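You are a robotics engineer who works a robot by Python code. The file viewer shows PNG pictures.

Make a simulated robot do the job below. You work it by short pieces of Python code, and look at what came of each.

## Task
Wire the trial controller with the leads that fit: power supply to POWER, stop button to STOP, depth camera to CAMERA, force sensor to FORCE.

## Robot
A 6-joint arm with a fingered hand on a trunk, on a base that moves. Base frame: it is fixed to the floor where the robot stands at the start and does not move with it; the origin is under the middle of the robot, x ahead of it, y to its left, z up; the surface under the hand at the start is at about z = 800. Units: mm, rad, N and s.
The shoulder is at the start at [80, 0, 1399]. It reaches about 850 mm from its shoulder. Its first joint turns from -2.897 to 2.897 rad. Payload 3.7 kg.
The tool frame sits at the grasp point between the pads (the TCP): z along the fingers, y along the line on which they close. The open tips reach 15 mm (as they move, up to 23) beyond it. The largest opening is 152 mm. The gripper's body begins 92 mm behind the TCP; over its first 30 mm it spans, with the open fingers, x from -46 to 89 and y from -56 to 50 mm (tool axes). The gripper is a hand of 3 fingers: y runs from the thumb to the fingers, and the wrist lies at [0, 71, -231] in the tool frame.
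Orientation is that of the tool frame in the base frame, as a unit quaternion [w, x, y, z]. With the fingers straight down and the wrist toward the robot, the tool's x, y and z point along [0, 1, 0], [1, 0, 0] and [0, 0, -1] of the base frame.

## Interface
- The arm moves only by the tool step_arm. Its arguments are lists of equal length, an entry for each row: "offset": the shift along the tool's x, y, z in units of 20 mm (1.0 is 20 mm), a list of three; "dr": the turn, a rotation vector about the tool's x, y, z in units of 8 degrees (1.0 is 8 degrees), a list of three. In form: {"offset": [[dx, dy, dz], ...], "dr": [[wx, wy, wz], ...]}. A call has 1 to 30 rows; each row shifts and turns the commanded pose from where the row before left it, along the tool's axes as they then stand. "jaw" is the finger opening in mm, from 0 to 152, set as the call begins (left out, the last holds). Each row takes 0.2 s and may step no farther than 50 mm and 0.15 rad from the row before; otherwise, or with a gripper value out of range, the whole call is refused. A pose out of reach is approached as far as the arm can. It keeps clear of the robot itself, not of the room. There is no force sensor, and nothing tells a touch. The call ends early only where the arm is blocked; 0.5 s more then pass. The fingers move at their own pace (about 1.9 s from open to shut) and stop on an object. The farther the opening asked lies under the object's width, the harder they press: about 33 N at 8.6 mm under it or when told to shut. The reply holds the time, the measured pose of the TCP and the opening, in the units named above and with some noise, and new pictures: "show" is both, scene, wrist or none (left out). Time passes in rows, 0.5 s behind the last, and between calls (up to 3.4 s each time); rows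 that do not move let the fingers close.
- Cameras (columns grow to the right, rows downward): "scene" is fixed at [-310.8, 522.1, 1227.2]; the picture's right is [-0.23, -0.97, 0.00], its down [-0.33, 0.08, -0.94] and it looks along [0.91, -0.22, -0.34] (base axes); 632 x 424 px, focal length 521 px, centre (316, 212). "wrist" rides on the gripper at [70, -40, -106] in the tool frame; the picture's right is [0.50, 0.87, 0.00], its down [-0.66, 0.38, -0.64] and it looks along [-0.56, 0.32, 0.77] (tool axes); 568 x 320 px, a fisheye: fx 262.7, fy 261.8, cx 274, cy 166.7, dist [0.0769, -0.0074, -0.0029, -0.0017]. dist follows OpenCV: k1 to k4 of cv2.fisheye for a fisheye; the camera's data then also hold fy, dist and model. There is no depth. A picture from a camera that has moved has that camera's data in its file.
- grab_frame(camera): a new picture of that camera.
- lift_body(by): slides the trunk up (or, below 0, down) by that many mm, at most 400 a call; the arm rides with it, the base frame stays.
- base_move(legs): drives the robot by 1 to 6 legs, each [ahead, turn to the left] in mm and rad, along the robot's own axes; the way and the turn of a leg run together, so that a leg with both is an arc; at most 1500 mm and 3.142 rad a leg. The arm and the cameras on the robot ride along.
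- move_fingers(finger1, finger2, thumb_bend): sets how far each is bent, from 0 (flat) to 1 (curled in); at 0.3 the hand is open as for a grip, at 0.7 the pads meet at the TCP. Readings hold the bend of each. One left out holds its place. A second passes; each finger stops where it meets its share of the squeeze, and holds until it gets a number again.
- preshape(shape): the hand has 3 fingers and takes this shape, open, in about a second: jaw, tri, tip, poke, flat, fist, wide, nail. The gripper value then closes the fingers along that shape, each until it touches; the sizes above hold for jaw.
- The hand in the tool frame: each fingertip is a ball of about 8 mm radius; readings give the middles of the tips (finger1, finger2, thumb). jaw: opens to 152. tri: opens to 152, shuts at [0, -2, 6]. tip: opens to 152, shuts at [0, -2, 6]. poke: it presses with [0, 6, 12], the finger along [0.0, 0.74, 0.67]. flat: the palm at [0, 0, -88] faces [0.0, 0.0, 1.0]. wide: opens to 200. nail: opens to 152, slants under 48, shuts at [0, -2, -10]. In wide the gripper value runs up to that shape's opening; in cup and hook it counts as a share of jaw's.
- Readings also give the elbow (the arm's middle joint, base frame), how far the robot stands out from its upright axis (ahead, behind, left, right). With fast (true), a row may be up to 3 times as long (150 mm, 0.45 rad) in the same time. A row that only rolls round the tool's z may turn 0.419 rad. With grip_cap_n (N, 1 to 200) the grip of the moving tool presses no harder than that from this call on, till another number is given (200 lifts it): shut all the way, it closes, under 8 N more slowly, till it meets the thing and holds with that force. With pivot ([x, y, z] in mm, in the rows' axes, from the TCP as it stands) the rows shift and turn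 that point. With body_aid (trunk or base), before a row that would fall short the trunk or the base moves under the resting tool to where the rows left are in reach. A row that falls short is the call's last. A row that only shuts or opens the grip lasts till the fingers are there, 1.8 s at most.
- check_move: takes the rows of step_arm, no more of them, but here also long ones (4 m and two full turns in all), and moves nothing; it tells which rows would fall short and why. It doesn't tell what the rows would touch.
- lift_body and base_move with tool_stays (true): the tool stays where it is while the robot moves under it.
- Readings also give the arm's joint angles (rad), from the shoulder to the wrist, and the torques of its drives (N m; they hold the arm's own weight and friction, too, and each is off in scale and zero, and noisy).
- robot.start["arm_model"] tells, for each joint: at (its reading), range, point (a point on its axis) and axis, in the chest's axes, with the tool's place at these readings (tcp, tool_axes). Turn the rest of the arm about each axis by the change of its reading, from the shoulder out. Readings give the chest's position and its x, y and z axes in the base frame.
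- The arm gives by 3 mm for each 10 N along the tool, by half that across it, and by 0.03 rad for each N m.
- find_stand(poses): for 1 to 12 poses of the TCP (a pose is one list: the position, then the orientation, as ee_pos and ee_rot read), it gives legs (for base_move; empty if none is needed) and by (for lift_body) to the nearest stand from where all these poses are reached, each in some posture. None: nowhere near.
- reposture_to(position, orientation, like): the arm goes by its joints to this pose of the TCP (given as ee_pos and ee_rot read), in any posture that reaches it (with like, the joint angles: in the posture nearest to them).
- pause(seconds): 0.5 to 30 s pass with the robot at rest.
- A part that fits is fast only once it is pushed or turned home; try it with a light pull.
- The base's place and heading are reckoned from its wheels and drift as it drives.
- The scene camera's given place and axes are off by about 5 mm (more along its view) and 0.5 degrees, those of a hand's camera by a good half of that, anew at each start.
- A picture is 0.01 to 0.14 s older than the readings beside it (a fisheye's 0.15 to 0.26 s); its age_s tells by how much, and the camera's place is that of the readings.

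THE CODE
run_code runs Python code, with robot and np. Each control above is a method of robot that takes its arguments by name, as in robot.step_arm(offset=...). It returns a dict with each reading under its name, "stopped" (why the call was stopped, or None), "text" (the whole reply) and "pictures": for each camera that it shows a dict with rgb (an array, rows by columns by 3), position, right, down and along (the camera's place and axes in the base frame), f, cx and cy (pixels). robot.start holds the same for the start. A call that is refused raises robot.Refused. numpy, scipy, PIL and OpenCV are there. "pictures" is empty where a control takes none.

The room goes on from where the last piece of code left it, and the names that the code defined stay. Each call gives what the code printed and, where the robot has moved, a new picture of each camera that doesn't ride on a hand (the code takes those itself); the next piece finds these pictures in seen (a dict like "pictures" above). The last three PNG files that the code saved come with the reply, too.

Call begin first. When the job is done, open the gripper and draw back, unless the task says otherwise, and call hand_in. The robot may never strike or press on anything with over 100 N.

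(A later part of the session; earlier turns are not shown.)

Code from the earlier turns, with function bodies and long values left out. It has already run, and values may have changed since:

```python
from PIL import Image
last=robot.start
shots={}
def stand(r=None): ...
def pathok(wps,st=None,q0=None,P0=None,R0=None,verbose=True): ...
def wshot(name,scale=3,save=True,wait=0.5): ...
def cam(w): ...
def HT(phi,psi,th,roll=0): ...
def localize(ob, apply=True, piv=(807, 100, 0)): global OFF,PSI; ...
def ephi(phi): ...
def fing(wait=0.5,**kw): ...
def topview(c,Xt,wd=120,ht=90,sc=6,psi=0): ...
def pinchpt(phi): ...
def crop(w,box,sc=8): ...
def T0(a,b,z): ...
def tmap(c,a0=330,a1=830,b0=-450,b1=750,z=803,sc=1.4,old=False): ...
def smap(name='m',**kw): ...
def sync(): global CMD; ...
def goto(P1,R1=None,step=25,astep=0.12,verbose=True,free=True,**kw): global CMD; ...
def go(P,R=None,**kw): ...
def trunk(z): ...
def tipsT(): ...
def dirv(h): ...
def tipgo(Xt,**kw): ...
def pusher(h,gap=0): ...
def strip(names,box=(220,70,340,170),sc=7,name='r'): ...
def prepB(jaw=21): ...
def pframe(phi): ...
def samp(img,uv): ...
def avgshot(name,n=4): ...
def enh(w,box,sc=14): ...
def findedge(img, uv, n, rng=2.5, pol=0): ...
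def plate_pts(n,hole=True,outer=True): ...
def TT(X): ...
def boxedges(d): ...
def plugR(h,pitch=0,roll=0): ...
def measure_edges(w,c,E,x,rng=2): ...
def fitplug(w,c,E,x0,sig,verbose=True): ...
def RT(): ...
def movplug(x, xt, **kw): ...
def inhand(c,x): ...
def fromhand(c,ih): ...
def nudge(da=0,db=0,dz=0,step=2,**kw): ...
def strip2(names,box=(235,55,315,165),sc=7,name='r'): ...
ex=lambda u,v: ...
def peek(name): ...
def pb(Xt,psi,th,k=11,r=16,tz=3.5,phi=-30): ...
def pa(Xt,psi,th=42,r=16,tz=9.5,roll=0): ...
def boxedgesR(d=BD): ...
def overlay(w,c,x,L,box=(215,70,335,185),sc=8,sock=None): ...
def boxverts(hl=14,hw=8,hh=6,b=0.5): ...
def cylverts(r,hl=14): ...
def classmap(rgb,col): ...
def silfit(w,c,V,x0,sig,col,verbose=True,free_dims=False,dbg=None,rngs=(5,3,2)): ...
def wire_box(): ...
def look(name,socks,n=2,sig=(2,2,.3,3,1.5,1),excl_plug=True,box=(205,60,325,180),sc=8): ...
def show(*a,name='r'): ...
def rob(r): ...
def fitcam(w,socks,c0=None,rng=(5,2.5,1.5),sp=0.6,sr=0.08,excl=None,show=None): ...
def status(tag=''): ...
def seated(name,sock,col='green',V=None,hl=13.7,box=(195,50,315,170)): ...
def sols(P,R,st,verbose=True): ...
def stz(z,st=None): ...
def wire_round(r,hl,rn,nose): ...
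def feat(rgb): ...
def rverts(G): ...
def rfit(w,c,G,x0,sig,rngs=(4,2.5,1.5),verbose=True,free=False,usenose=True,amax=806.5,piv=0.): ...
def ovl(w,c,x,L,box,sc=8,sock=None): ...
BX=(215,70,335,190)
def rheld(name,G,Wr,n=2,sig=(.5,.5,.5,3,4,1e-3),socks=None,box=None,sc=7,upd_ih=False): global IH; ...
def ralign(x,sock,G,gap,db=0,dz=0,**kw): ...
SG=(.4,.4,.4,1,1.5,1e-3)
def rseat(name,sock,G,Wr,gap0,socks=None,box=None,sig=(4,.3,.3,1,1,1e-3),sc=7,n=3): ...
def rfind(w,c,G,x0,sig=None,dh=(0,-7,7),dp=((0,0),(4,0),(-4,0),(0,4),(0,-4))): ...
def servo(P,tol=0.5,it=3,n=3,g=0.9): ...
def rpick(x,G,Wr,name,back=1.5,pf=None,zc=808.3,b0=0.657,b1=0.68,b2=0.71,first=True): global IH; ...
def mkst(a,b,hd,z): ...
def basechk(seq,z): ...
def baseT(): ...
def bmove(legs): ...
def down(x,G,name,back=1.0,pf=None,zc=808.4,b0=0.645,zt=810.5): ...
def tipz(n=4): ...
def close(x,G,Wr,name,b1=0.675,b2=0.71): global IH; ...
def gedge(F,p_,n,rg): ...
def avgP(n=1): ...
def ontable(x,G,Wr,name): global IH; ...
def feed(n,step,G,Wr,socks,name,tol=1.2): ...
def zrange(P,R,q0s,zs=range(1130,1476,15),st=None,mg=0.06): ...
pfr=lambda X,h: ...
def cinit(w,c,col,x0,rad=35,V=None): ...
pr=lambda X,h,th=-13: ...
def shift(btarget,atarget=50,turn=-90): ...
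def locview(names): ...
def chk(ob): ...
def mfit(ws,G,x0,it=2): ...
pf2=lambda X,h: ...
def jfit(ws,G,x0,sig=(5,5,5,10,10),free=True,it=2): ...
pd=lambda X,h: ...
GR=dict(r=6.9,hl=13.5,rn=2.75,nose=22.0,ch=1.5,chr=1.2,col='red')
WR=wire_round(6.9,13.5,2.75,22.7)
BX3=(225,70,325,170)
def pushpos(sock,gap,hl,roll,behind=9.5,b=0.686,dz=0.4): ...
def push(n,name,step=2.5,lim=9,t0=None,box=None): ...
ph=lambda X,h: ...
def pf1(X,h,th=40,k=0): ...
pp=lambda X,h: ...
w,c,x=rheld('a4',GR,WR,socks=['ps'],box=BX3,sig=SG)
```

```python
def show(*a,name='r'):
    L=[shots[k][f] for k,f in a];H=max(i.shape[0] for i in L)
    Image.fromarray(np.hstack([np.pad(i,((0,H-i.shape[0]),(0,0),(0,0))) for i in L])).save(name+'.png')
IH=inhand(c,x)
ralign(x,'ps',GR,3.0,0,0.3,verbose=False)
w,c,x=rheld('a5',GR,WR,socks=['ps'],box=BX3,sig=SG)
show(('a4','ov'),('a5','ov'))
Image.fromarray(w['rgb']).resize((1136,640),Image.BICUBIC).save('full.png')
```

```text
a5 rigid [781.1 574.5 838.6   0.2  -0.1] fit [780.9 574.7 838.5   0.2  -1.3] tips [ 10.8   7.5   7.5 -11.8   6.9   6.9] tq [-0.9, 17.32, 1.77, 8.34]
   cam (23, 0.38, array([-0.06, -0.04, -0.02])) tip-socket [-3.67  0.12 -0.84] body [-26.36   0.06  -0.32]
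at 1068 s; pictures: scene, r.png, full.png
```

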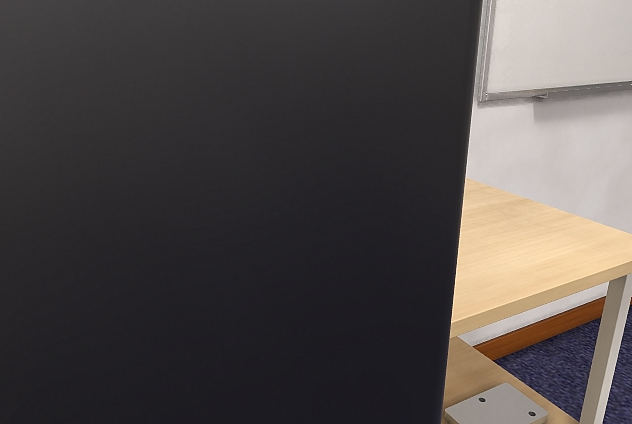

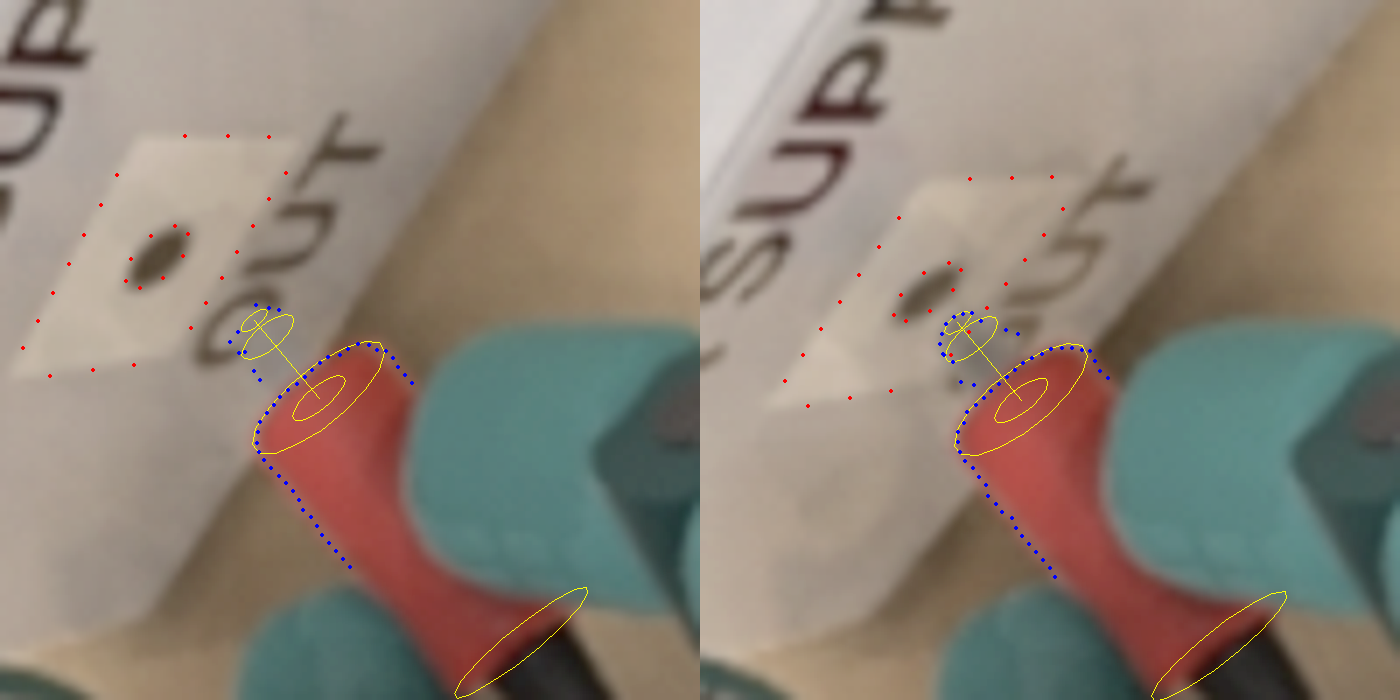

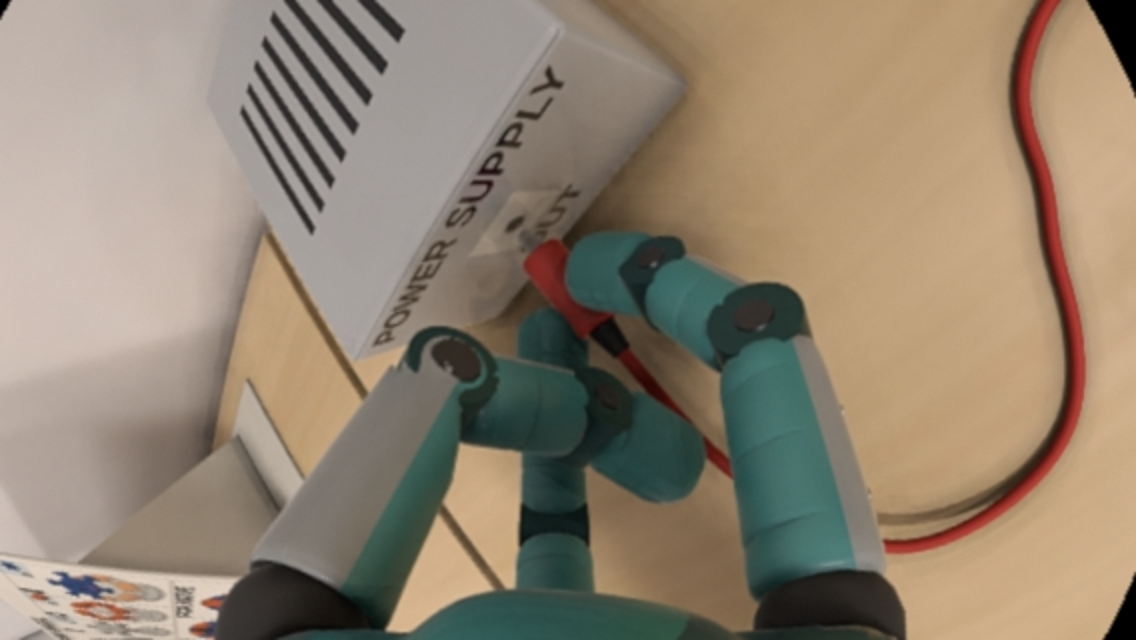

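```python
t0=last['joint torques'][1]
nudge(da=2.0,dz=0.8)
w,c,x=rheld('f0',GR,WR,n=1,socks=['ps'],box=BX3,sig=(1.5,.5,.5,1.5,2,1e-3))
nudge(da=3.0)
w,c,x=rheld('f1',GR,WR,n=1,socks=['ps'],box=BX3,sig=(1.5,.5,.5,1.5,2,1e-3))
nudge(da=3.0)
w,c,x=rheld('f2',GR,WR,n=1,socks=['ps'],box=BX3,sig=(1.5,.5,.5,1.5,2,1e-3))
show(('f0','pl'),('f1','pl'),('f2','pl'));status()
```

```text
f0 rigid [783.3 574.5 839.3   0.1  -0.1] fit [783.2 574.7 839.2  -0.6  -0.5] tips [ 10.8   7.5   7.5 -11.8   6.9   6.9] tq [-0.91, 17.57, 1.28, 8.08]
   cam (20, 0.41, array([0.05, 0.28, 0.25])) tip-socket [-1.43 -0.15  0.16] body [-24.12   0.08   0.38]
f1 rigid [785.3 574.3 840.1   0.1  -0.1] fit [785.3 574.5 839.7   0.3  -2.3] tips [ 10.8   7.5   7.5 -11.8   6.9   6.9] tq [-1.09, 19.21, 1.48, 8.29]
   cam (15, 0.35, array([-0.59,  0.57,  0.24])) tip-socket [ 0.66  0.03 -0.02] body [-22.02  -0.08   0.89]
f2 rigid [787.  574.5 840.    0.1  -0.2] fit [786.6 574.5 839.6   0.7  -0.2] tips [ 11.5   6.9   5.9 -11.8   6.9   6.9] tq [-1.41, 20.59, 1.63, 9.12]
   cam (11, 0.38, array([-0.63,  0.91,  0.48])) tip-socket [1.99 0.12 0.67] body [-20.71  -0.14   0.76]
 tcp [783.  575.  852.9] cmd [784.5 575.3 852.8] tips [782.7 563.5 843.8 781.3 586.7 843.2] tq [-1.41, 20.59, 1.63, 9.12, 0.41, 0.49, 0.03]
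at 1071 s; pictures: scene
```

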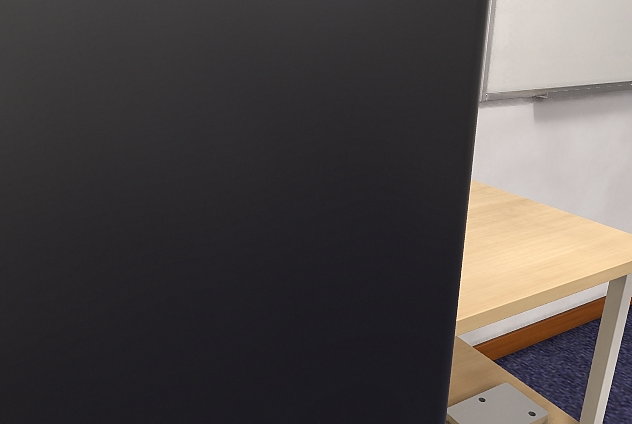

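```python
import os;print(os.getcwd())
im=np.hstack([shots[k]['pl'][150:520,100:520] for k in ['a5','f0','f1','f2']])
Image.fromarray(im).save('r2.png')
```

```text
/workdir/runs/start0
at 1071 s; pictures: r2.png
```

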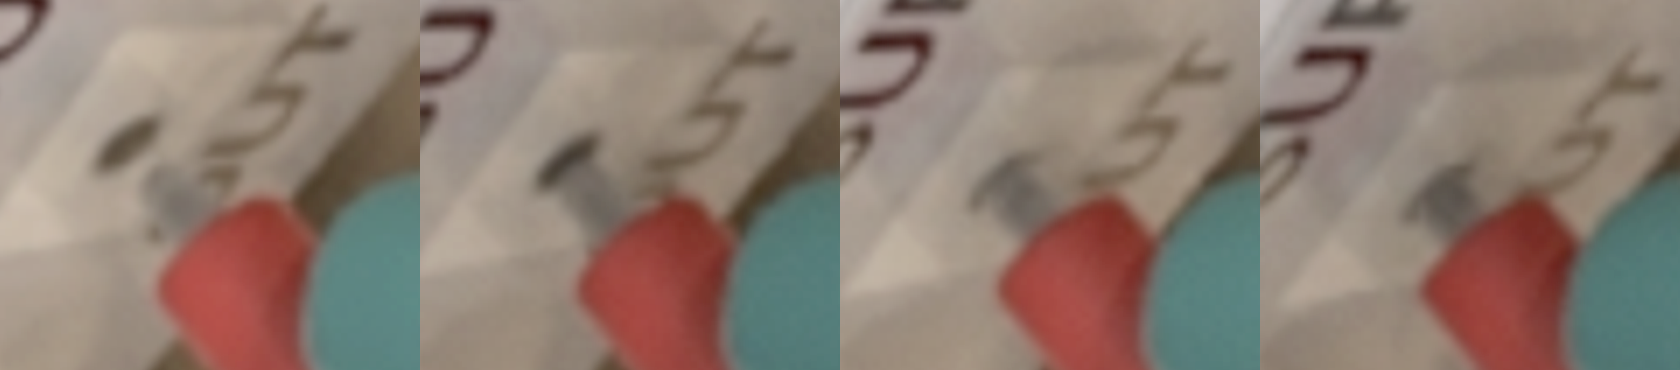

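```python
nudge(da=2.0)
w,c,x=rheld('f3',GR,WR,n=1,socks=['ps'],box=BX3,sig=(1.5,.5,.5,1.5,2,1e-3))
nudge(da=2.0)
w,c,x=rheld('f4',GR,WR,n=1,socks=['ps'],box=BX3,sig=(2.5,.5,.5,1.5,2,1e-3))
status()
im=np.hstack([shots[k]['pl'][100:700,100:700] for k in ['f2','f3','f4']])
Image.fromarray(im).save('r2.png')
```

```text
f3 rigid [788.5 574.5 839.3   0.1  -0.2] fit [788.  574.6 839.    0.1  -0.4] tips [ 10.6   7.7   6.6 -11.8   6.9   6.9] tq [-1.44, 21.59, 1.45, 9.32]
   cam (13, 0.33, array([-0.05, -0.53, -0.4 ])) tip-socket [ 3.42 -0.01 -0.03] body [-19.28  -0.05   0.14]
f4 rigid [789.8 574.3 839.    0.1  -0.3] fit [788.5 574.5 838.8   0.9  -0.1] tips [ 10.6   7.7   6.6 -11.8   6.9   6.9] tq [-1.22, 22.94, 1.47, 9.14]
   cam (11, 0.37, array([-0.57,  0.25,  0.03])) tip-socket [ 3.88  0.23 -0.09] body [-18.82  -0.14  -0.05]
 tcp [785.7 576.  852.6] cmd [788.5 575.3 852.8] tips [785.2 565.4 842.5 784.1 587.8 842.9] tq [-1.22, 22.94, 1.47, 9.14, 0.44, 0.76, -0.07]
at 1073 s; pictures: scene, r2.png
```

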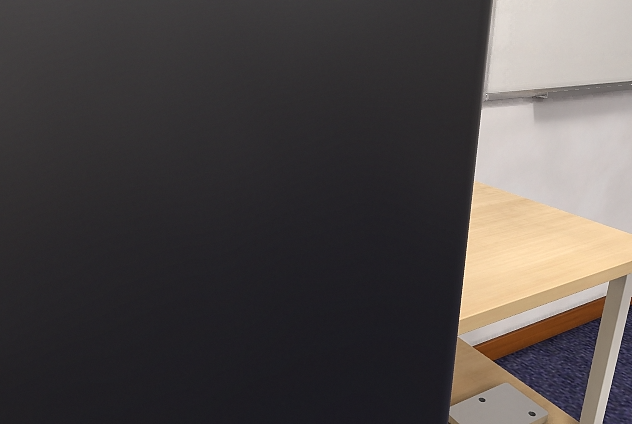

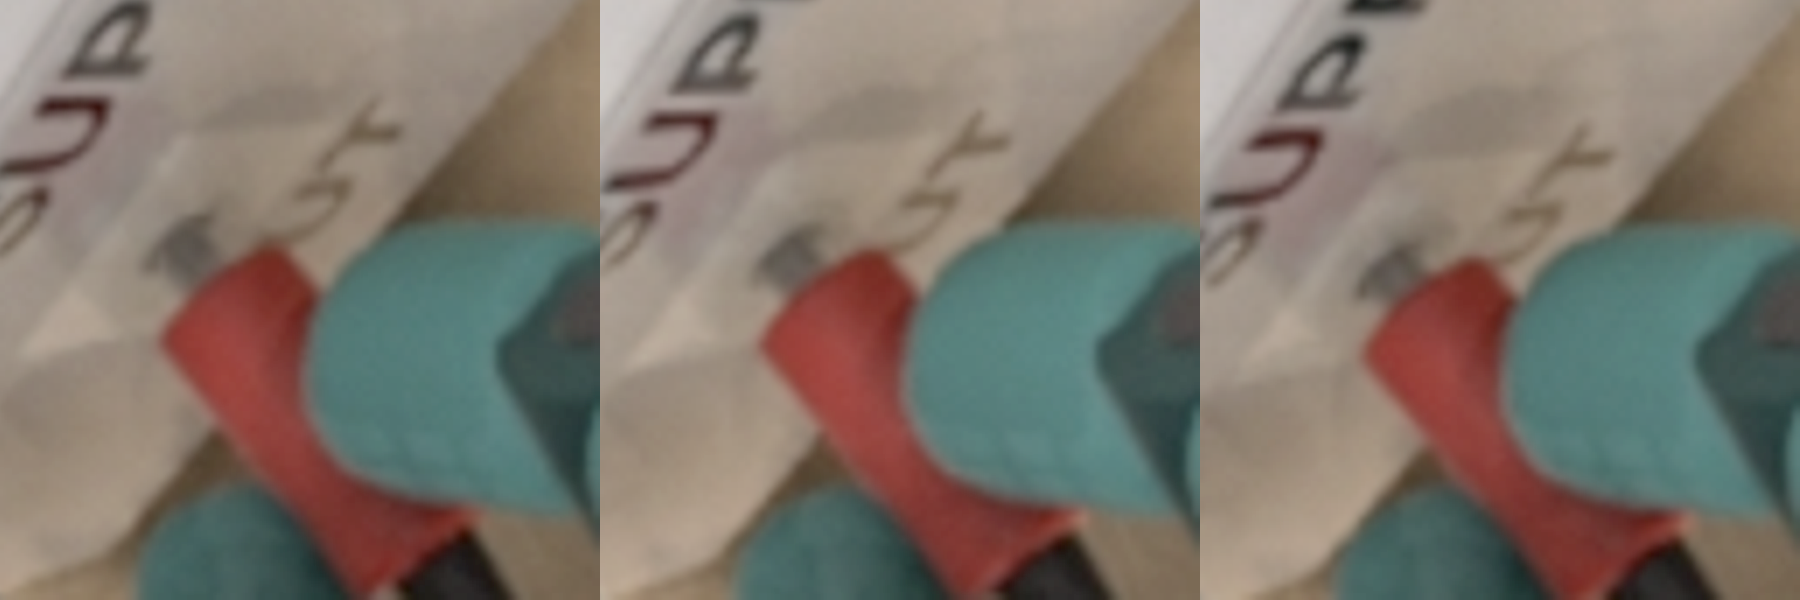

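```python
nudge(da=2.5)
w,c,x=rheld('f5',GR,WR,n=1,socks=['ps'],box=BX3,sig=(3.5,.5,.5,1.5,2,1e-3))
nudge(da=2.0)
w,c,x=rheld('f6',GR,WR,n=1,socks=['ps'],box=BX3,sig=(4.5,.5,.5,1.5,2,1e-3))
status()
fing(finger1=0.63,finger2=0.63,wait=0)
w,c,x=rseat('f7','ps',GR,WR,4.0);status()
im=np.hstack([shots[k]['pl'][100:700,100:700] for k in ['f5','f6','f7']])
Image.fromarray(im).save('r2.png')
```

```text
f5 rigid [792.7 574.2 839.8   0.1  -0.2] fit [792.2 573.7 839.3   0.5   0.4] tips [ 11.7   6.2   6.4 -10.6   6.8   5.9] tq [-1.36, 20.4, 1.49, 8.49]
   cam (11, 0.36, array([-0.26,  0.53,  0.32])) tip-socket [ 7.61 -0.72  0.66] body [-15.09  -0.9    0.49]
f6 rigid [795.3 574.1 839.8   0.1  -0.2] fit [795.3 573.6 839.5   0.2  -0.1] tips [11.7  6.2  6.4 -9.7  6.   5.8] tq [-1.38, 21.11, 1.1, 8.35]
   cam none tip-socket [10.67 -0.91  0.63] body [-12.03  -0.98   0.65]
 tcp [790.5 574.8 853.5] cmd [793.  575.3 852.8] tips [791.  563.1 844.6 789.  584.4 845.2] tq [-1.38, 21.11, 1.1, 8.35, 0.36, 0.48, -0.07]
bend [0.63, 0.63, 1.0] tips [[19.6, 11.4, 6.6], [-18.9, 10.3, 6.3], [-0.5, 30.0, -40.6]] r [22.67 21.52 30.  ]
f7 (9, 0.38, array([-0.77,  0.6 ,  0.22])) gap 5.22 [-18.7  -0.1  -0.4] [0.7 0.9]
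 tcp [792.9 576.  851.6] cmd [793.  575.3 852.8] tips [790.4 556.2 839.  787.7 594.6 840.1] tq [-0.3, 18.32, 1.34, 7.92, 0.3, 0.24, -0.01]
at 1077 s; pictures: scene, r2.png
```

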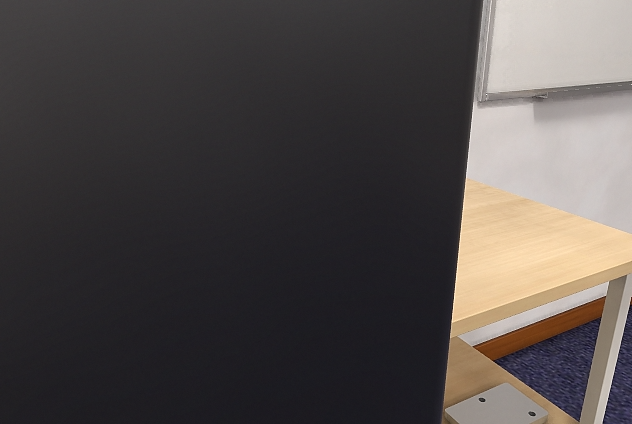

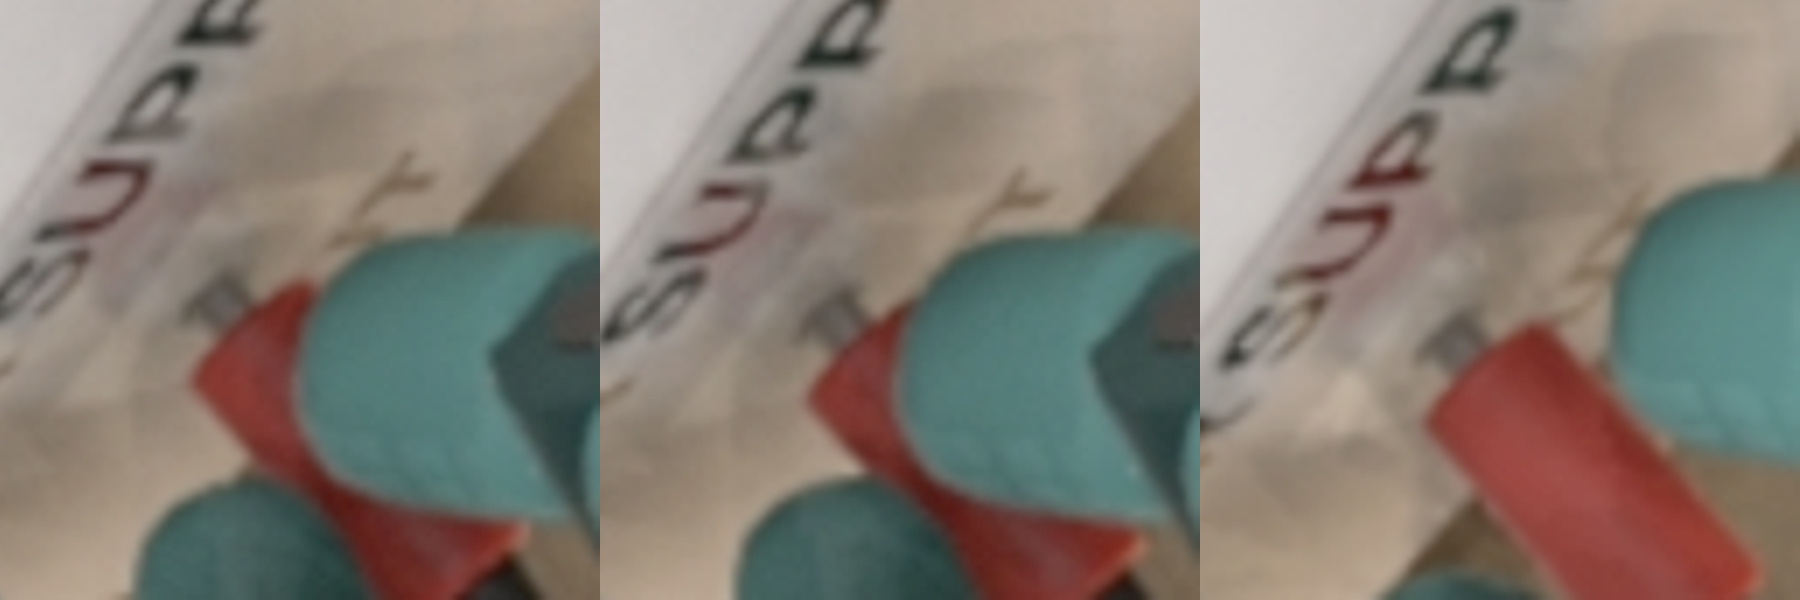

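```python
fing(finger1=0.61,finger2=0.61,wait=0)
pushpos('ps',5.2,13.5,roll=3,behind=12)
w,c,x=rseat('p0','ps',GR,WR,5.0)
show(('p0','pl'),('p0','ov'))
Image.fromarray(w['rgb']).resize((1136,640),Image.BICUBIC).save('full.png')
```

```text
bend [0.61, 0.61, 1.0] tips [[21.9, 12.6, 5.6], [-21.6, 12.4, 6.5], [0.9, 30.4, -38.5]] r [25.27 24.91 30.41]
servo [-1.2 -0.9  0.3]
bend [0.68, 0.68, 1.0] tips [[10.9, 6.8, 6.4], [-10.8, 6.4, 6.1], [-0.6, 29.1, -41.4]] r [12.85 12.55 29.11]
 tcp [763.  574.7 845.9] cmd [762.7 573.6 847. ] tips [762.1 564.3 836.  762.2 585.9 837.7] tq [-0.71, 16.64, 1.52, 8.23, 0.16, 0.48, 0.0]
p0 (13, 0.13, array([-0.28,  0.72,  0.5 ])) gap 5.27 [-18.8  -0.2  -0.7] [0.8 0.1]
at 1085 s; pictures: scene, r.png, full.png
```

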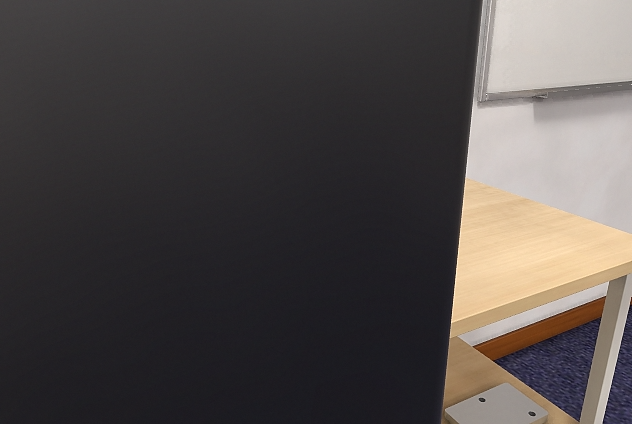

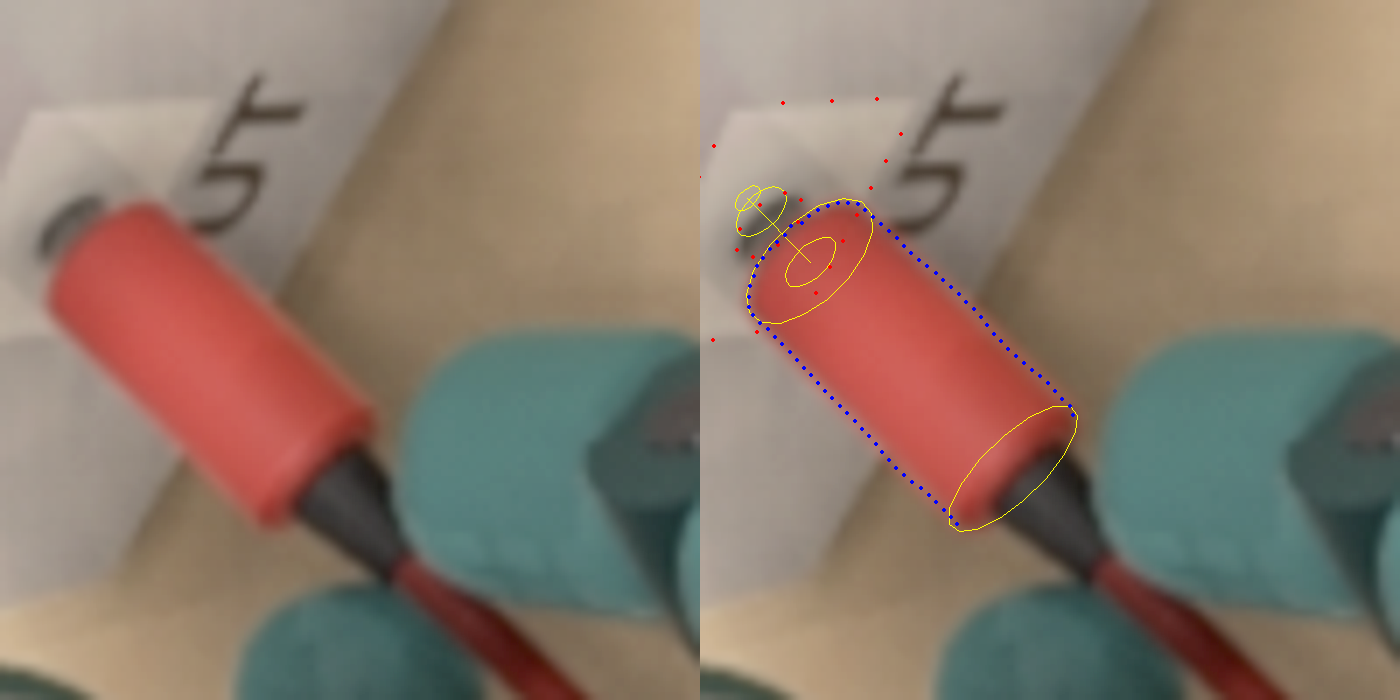

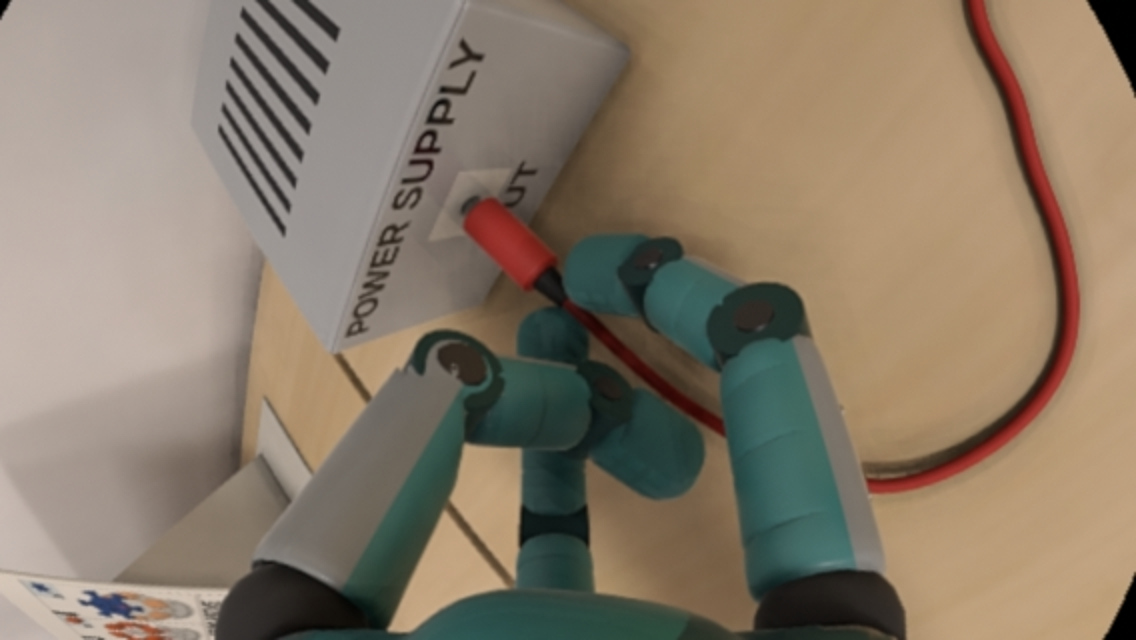

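```python
nudge(da=1,dz=1.8);fing(finger1=0.695,finger2=0.695);status()
t0=last['joint torques'][1]+0.7
push(5,'p1',step=2.5,lim=7,t0=t0)
w,c,x=rseat('p1b','ps',GR,WR,3.0)
show(('p1b','pl'),('p1b','ov'))
```

```text
bend [0.69, 0.7, 1.0] tips [[8.4, 5.1, 5.5], [-7.7, 4.7, 4.1], [-0.3, 28.9, -41.0]] r [ 9.83  9.02 28.9 ]
 tcp [763.5 573.7 848.1] cmd [763.7 573.6 848.8] tips [763.4 565.7 840.1 762.8 581.7 842.4] tq [-0.78, 17.14, 1.11, 8.37, 0.17, 0.54, 0.0]
 tcp [764.5 573.5 847.8] cmd [766.2 573.6 848.8] tips [764.4 565.5 839.8 763.7 581.5 842. ] tq [-0.92, 18.98, 1.63, 8.51, 0.26, 0.76, -0.08]
    [ 8.4  5.1  5.5 -7.7  4.7  4.1] dT 1.1
 tcp [767.3 574.1 847.6] cmd [768.7 573.6 848.8] tips [767.2 568.  840.4 766.5 582.2 841.9] tq [-0.45, 18.06, 1.54, 8.53, 0.15, 0.73, -0.06]
    [ 6.5  4.6  5.  -7.7  4.7  4.1] dT 0.2
 tcp [769.9 573.7 849.4] cmd [771.2 573.6 848.8] tips [769.8 564.2 839.4 769.2 584.4 842.8] tq [-0.78, 18.85, 1.21, 7.75, 0.26, 0.7, -0.07]
    [ 10.    6.4   7.  -10.4   5.3   4.9] dT 1.0
 tcp [769.5 574.2 849.1] cmd [773.7 573.6 848.8] tips [769.  566.1 842.  770.6 582.6 841.6] tq [-0.79, 21.83, 1.49, 9.39, 0.1, 1.25, -0.1]
    [ 8.5  4.8  4.6 -8.   4.5  6.7] dT 4.0
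 tcp [773.4 572.1 851.2] cmd [776.2 573.6 848.8] tips [773.6 562.  839.  772.8 583.7 842.8] tq [-0.91, 18.84, 1.32, 7.13, 0.26, 0.73, -0.1]
    [ 10.8   7.6   8.8 -11.1   6.4   6.4] dT 1.0
p1b (13, 0.1, array([-0.55,  0.59,  0.28])) gap 5.71 [-19.2  -1.   -1. ] [2.3 1.5]
at 1095 s; pictures: scene, r.png
```

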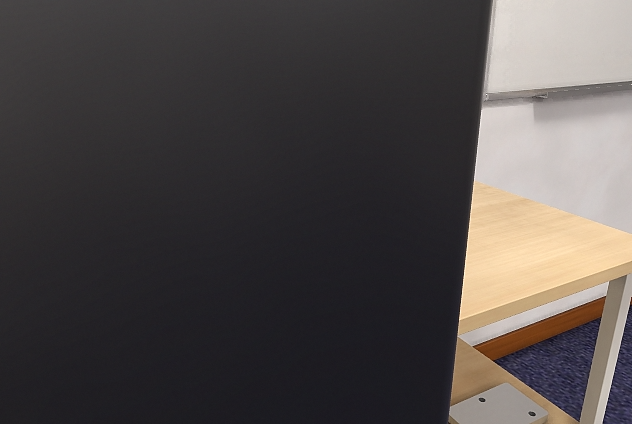

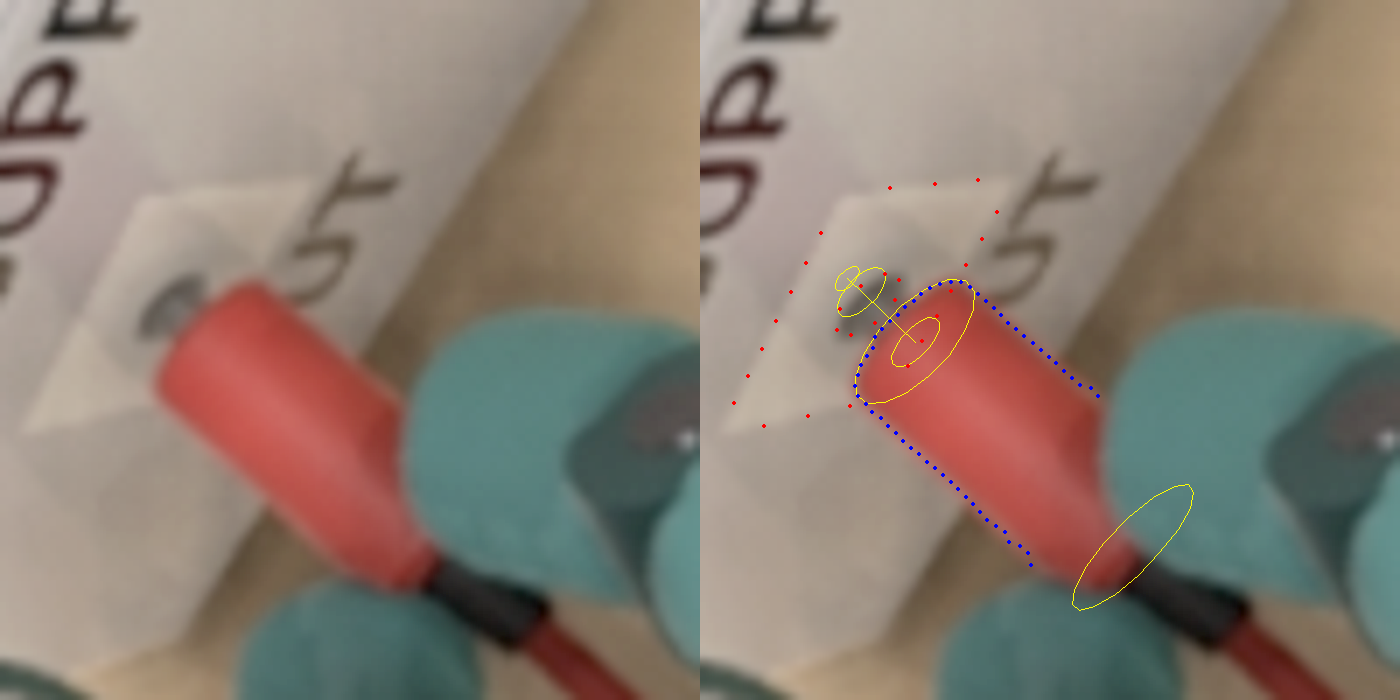

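```python
fing(finger1=0.63,finger2=0.63,wait=0)
P,R=pa((765,574.6,837.0),0,r=11,tz=6,roll=0)
go(P,R,step=3);print(servo(P,it=3,tol=.5))
fing(finger1=0.69,finger2=0.69,wait=0);status()
w,c,x=rseat('p2','ps',GR,WR,5.0)
show(('p2','pl'),('p2','ov'))
```

```text
bend [0.63, 0.62, 1.0] tips [[17.3, 11.6, 7.4], [-19.2, 10.8, 6.3], [-0.2, 28.7, -40.8]] r [20.83 22.03 28.7 ]
at [764.2 574.1 844.1] err [-0.9 -0.5 -1. ] aerr [-0.   0.1 -0. ] q [ 0.13  0.42  0.    1.18  0.62 -0.21  2.51]
[ 0.11 -0.25  0.54]
bend [0.69, 0.69, 1.0] tips [[7.8, 5.1, 5.9], [-9.9, 6.1, 5.6], [-0.1, 28.5, -40.3]] r [ 9.32 11.63 28.5 ]
 tcp [765.  574.8 844.5] cmd [765.4 574.5 845.3] tips [765.1 567.1 836.7 764.2 584.8 836.3] tq [-0.97, 17.42, 1.67, 8.28, 0.18, 0.57, -0.03]
p2 (12, 0.11, array([-0.03, -0.04,  0.01])) gap 5.23 [-18.7  -0.4  -0.7] [1.3 0.7]
at 1102 s; pictures: scene, r.png
```

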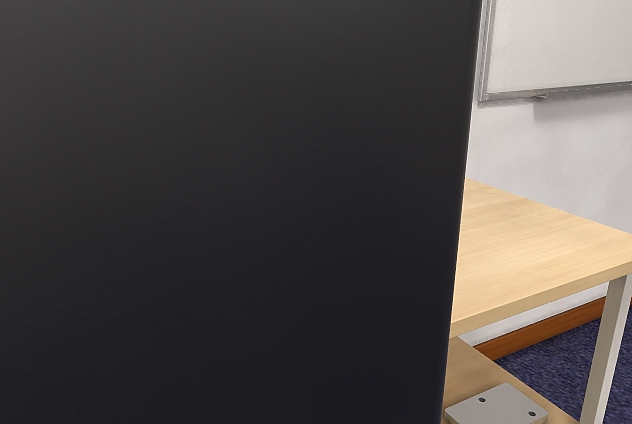

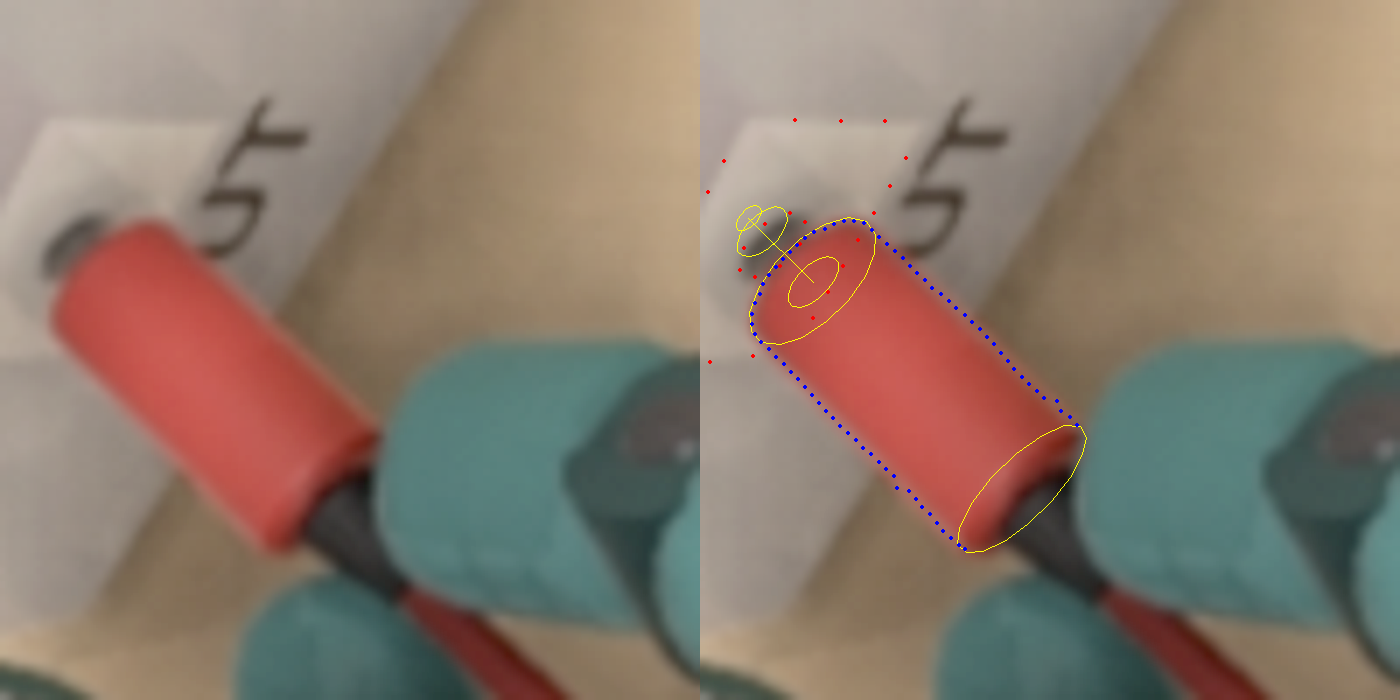

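```python
nudge(da=2.0,db=-0.6,dz=0.3);fing(finger1=0.73,finger2=0.73,wait=0);status()
t0=17.6
for i in range(5):
    nudge(3,step=3);status();d=last['joint torques'][1]-t0;print('  ',np.array(last['fingertips'])[:2].ravel(),round(d,1))
    if d>9.5 or abs(last['fingertips'][0][0]-last['fingertips'][1][0])>21: break
w,c,x=rseat('p3','ps',GR,WR,3.0,n=2)
show(('p3','pl'),('p3','ov'))
```

```text
bend [0.69, 0.69, 1.0] tips [[7.8, 5.1, 5.9], [-9.0, 3.9, 5.6], [-0.3, 29.3, -40.1]] r [ 9.32  9.81 29.3 ]
 tcp [765.8 574.  844.3] cmd [767.4 573.9 845.6] tips [765.9 566.2 836.5 766.6 583.  837.5] tq [-0.85, 19.52, 1.48, 9.05, 0.17, 0.96, -0.04]
 tcp [767.4 574.4 843.2] cmd [770.4 573.9 845.6] tips [767.5 566.6 835.4 768.2 583.4 836.4] tq [-1.28, 21.83, 1.22, 10.4, 0.22, 1.22, 0.01]
   [ 7.8  5.1  5.9 -9.   3.9  5.6] 4.2
 tcp [768.8 574.6 842.3] cmd [773.4 573.9 845.6] tips [768.9 566.8 834.5 769.6 583.6 835.5] tq [-0.73, 25.66, 1.52, 10.54, 0.4, 1.69, -0.05]
   [ 7.8  5.1  5.9 -9.   3.9  5.6] 8.1
 tcp [772.6 573.6 843.2] cmd [776.4 573.9 845.6] tips [772.7 565.8 835.4 773.4 582.6 836.4] tq [-1.09, 23.54, 1.36, 10.02, 0.33, 1.41, -0.04]
   [ 7.8  5.1  5.9 -9.   3.9  5.6] 5.9
 tcp [774.9 573.8 843.3] cmd [779.4 573.9 845.6] tips [775.  566.  835.5 775.7 582.8 836.5] tq [-1.13, 24.2, 1.85, 10.5, 0.33, 1.48, -0.03]
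   [ 7.8  5.1  5.9 -9.   3.9  5.6] 6.6
 tcp [775.3 574.1 843.4] cmd [782.4 573.9 845.6] tips [775.3 565.6 836.4 776.1 583.1 836.6] tq [-0.98, 26.45, 1.45, 11.66, 0.26, 1.75, -0.06]
   [ 8.5  4.6  5.2 -9.   3.9  5.6] 8.8
p3 (13, 0.32, array([ 0.04, -0.24, -0.13])) gap 0.23 [-13.7  -0.2  -0.4] [0.9 0.7]
at 1108 s; pictures: scene, r.png
```

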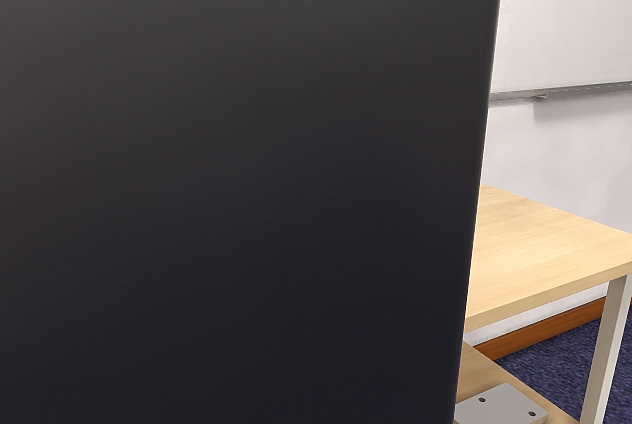

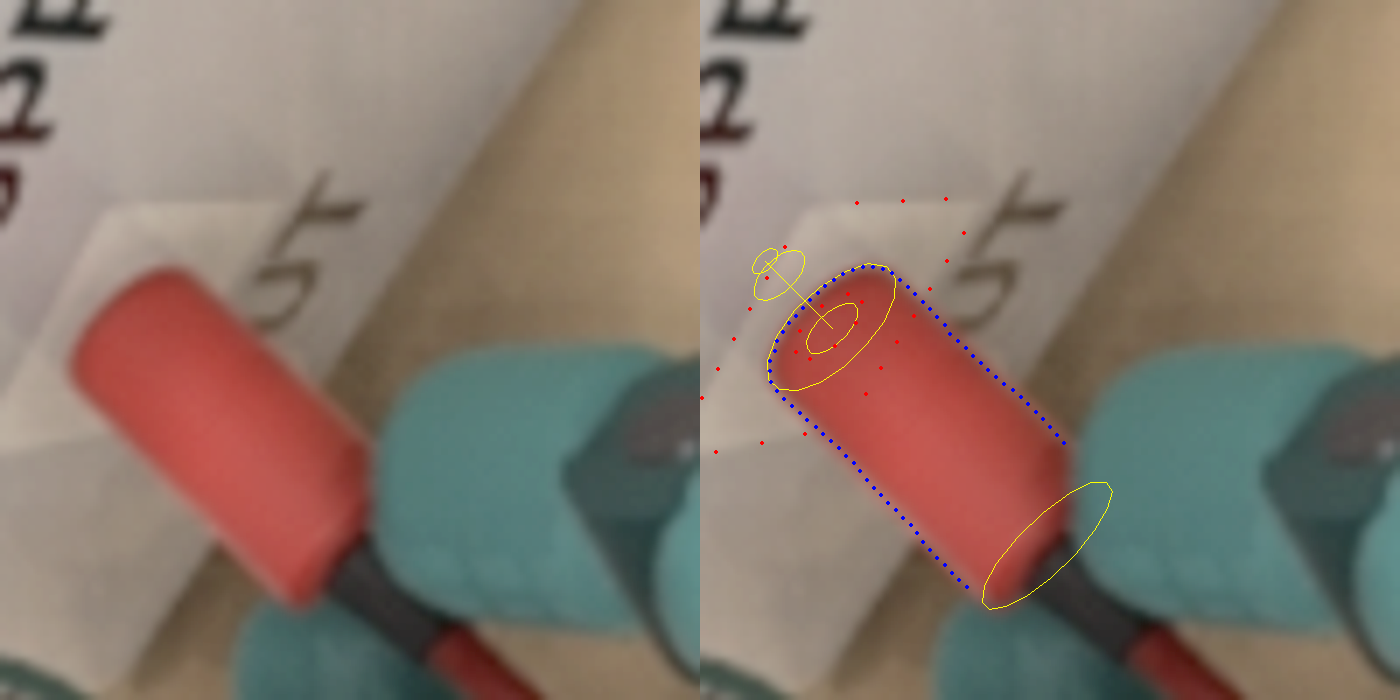

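```python
nudge(-6,step=3);status()
fing(finger1=0.6,finger2=0.6,wait=0)
nudge(da=-8,dz=4,step=3)
w,c,x=rseat('p4','ps',GR,WR,0.3)
show(('p4','pl'),('p4','ov'))
nudge(da=-15,dz=40,step=10)
pathok([pa((700,520,930),5),pa((600,330,960),0)])
```

```text
tcp [775.5 573.7 844.7] cmd [776.4 573.9 845.6] tips [775.5 565.2 837.8 776.3 582.7 837.9] tq [-1.43, 19.97, 1.06, 9.46, 0.19, 0.91, 0.05]
bend [0.6, 0.6, 1.0] tips [[24.2, 14.2, 5.7], [-24.4, 14.1, 6.9], [0.0, 30.6, -41.0]] r [28.06 28.18 30.6 ]
p4 (13, 0.1, array([-0.36,  0.22,  0.07])) gap -0.05 [-13.4  -0.1  -0.4] [ 0.4 -0.1]
  q [ 0.34  0.3   0.    1.73  0.65 -0.73  2.57] worst 0.0 margin 0.26 jump 0.07 elbow [257. 583. 981.] min 981
  q [ 0.85  0.37  0.    1.75  1.01 -1.06  2.32] worst 0.0 margin 0.26 jump 0.07 elbow [232. 511. 990.] min 979
at 1113 s; pictures: scene, r.png
```

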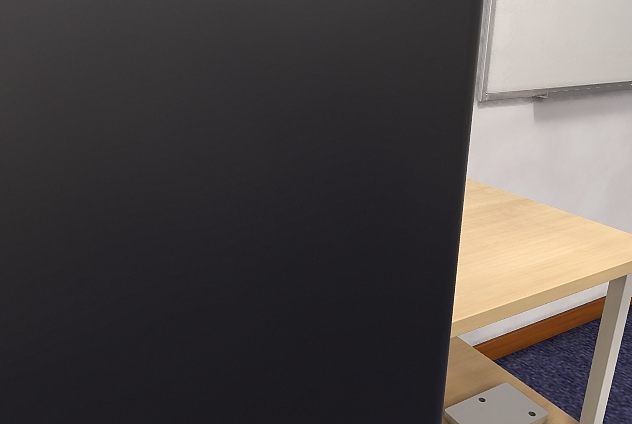

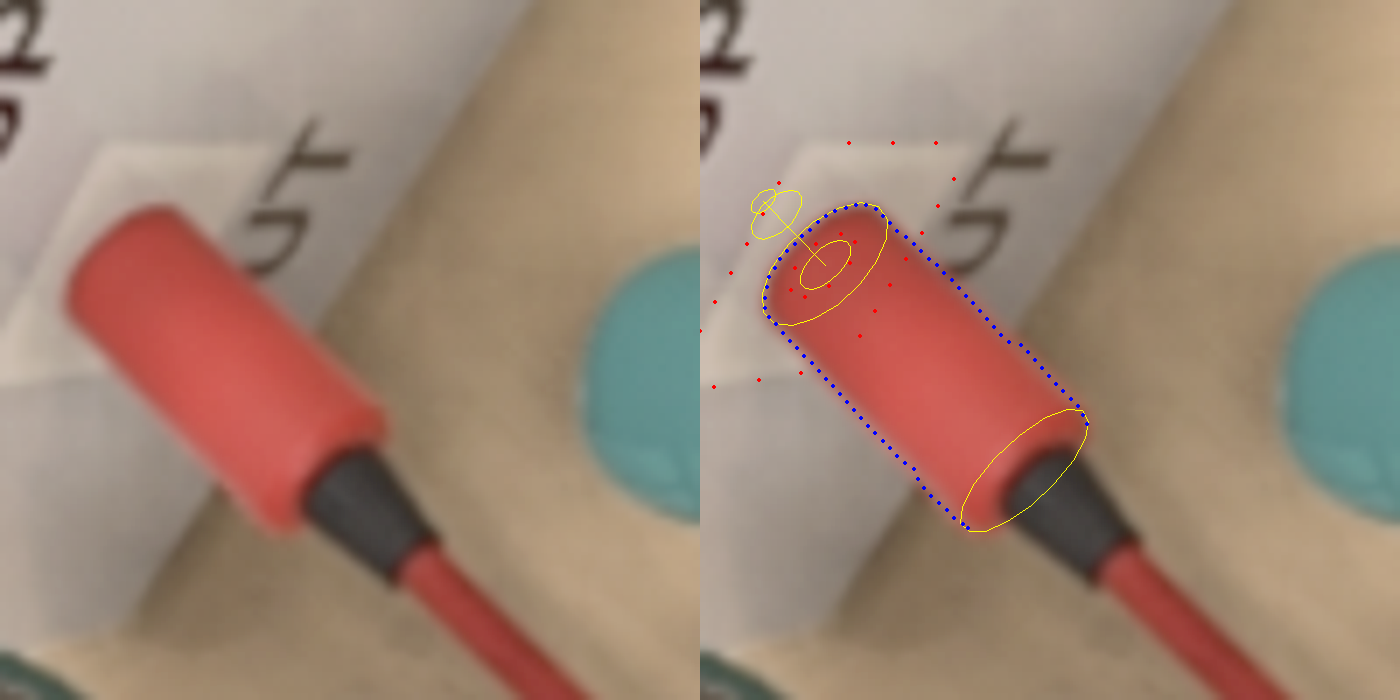

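```python
go(*pa((700,520,930),5),step=20)
go(*pa((600,330,960),0),step=20)
w=wshot('h7');c=cam(w)
tmap(c,350,830,50,650,803,1.8).save('map.png')
for bb in [400,430,450]:
    st=mkst(50,bb,0,1297);print('stand',bb)
    for nm,X,kw in [('power',(790,229,839),{}),('powerpush',(785,229,839),dict(r=11,tz=6)),('sb',(770,394,839),dict(r=11,tz=6)),('sb2',(790,394,839),dict(r=11,tz=6)),('cam',(792,89,839),{})]:
        P,R=pa(X,0,**kw);z=zrange(P,R,[[0.3,0.5,0,1.1,1.0,-0.5,2.2]],st=st);print('  ',nm,[k for k,q in z][:1],[k for k,q in z][-1:],[q for k,q in z if k in(1250,1295)])
```

```text
at [699.5 520.6 941.8] err [-0.1  0.7 -0.6] aerr [ 0.1 -0.1 -0.2] q [ 0.34  0.3   0.    1.74  0.65 -0.72  2.57]
at [598.9 329.8 971.5] err [-0.7 -0.2 -0.9] aerr [-0.  -0.   0.2] q [ 0.85  0.37  0.    1.75  1.02 -1.07  2.32]
stand 400
   power [1160] [1325] [array([ 0.36,  0.59,  0.  ,  1.07,  1.01, -0.43,  2.13]), array([ 0.36,  0.62,  0.  ,  0.84,  1.46, -0.36,  1.64])]
   powerpush [1175] [1325] [array([ 0.36,  0.58,  0.  ,  1.08,  1.02, -0.43,  2.12]), array([ 0.36,  0.61,  0.  ,  0.85,  1.47, -0.36,  1.63])]
   sb [1325] [1325] []
   sb2 [1310] [1325] []
   cam [1130] [1205] []
stand 430
   power [1160] [1295] [array([ 0.42,  0.64,  0.  ,  0.98,  1.14, -0.46,  1.98]), array([ 0.42,  0.68,  0.  ,  0.72,  1.6 , -0.41,  1.48])]
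   powerpush [1160] [1310] [array([ 0.42,  0.63,  0.  ,  0.99,  1.15, -0.46,  1.97]), array([ 0.42,  0.67,  0.  ,  0.74,  1.6 , -0.42,  1.48])]
   sb [1235] [1370] [array([ 0.08,  0.42,  0.  ,  1.35,  0.24, -0.35,  2.9 ]), array([ 0.08,  0.42,  0.  ,  1.18,  0.45, -0.19,  2.68])]
   sb2 [1235] [1355] [array([ 0.08,  0.49,  0.  ,  1.24,  0.26, -0.31,  2.88]), array([ 0.08,  0.5 ,  0.  ,  1.05,  0.59, -0.14,  2.54])]
   cam [1130] [1145] []
stand 450
   power [1145] [1295] [array([ 0.45,  0.68,  0.  ,  0.91,  1.23, -0.48,  1.88]), array([ 0.45,  0.74,  0.  ,  0.61,  1.7 , -0.45,  1.36])]
   powerpush [1160] [1295] [array([ 0.46,  0.66,  0.  ,  0.92,  1.24, -0.48,  1.88]), array([ 0.46,  0.72,  0.  ,  0.63,  1.7 , -0.46,  1.36])]
   sb [1205] [1370] [array([ 0.13,  0.43,  0.  ,  1.34,  0.37, -0.36,  2.78]), array([ 0.13,  0.43,  0.  ,  1.17,  0.66, -0.21,  2.47])]
   sb2 [1190] [1355] [array([ 0.12,  0.49,  0.  ,  1.23,  0.4 , -0.32,  2.74]), array([ 0.12,  0.51,  0.  ,  1.04,  0.83, -0.17,  2.3 ])]
   cam [] [] []
at 1117 s; pictures: scene, h7.png, map.png
```

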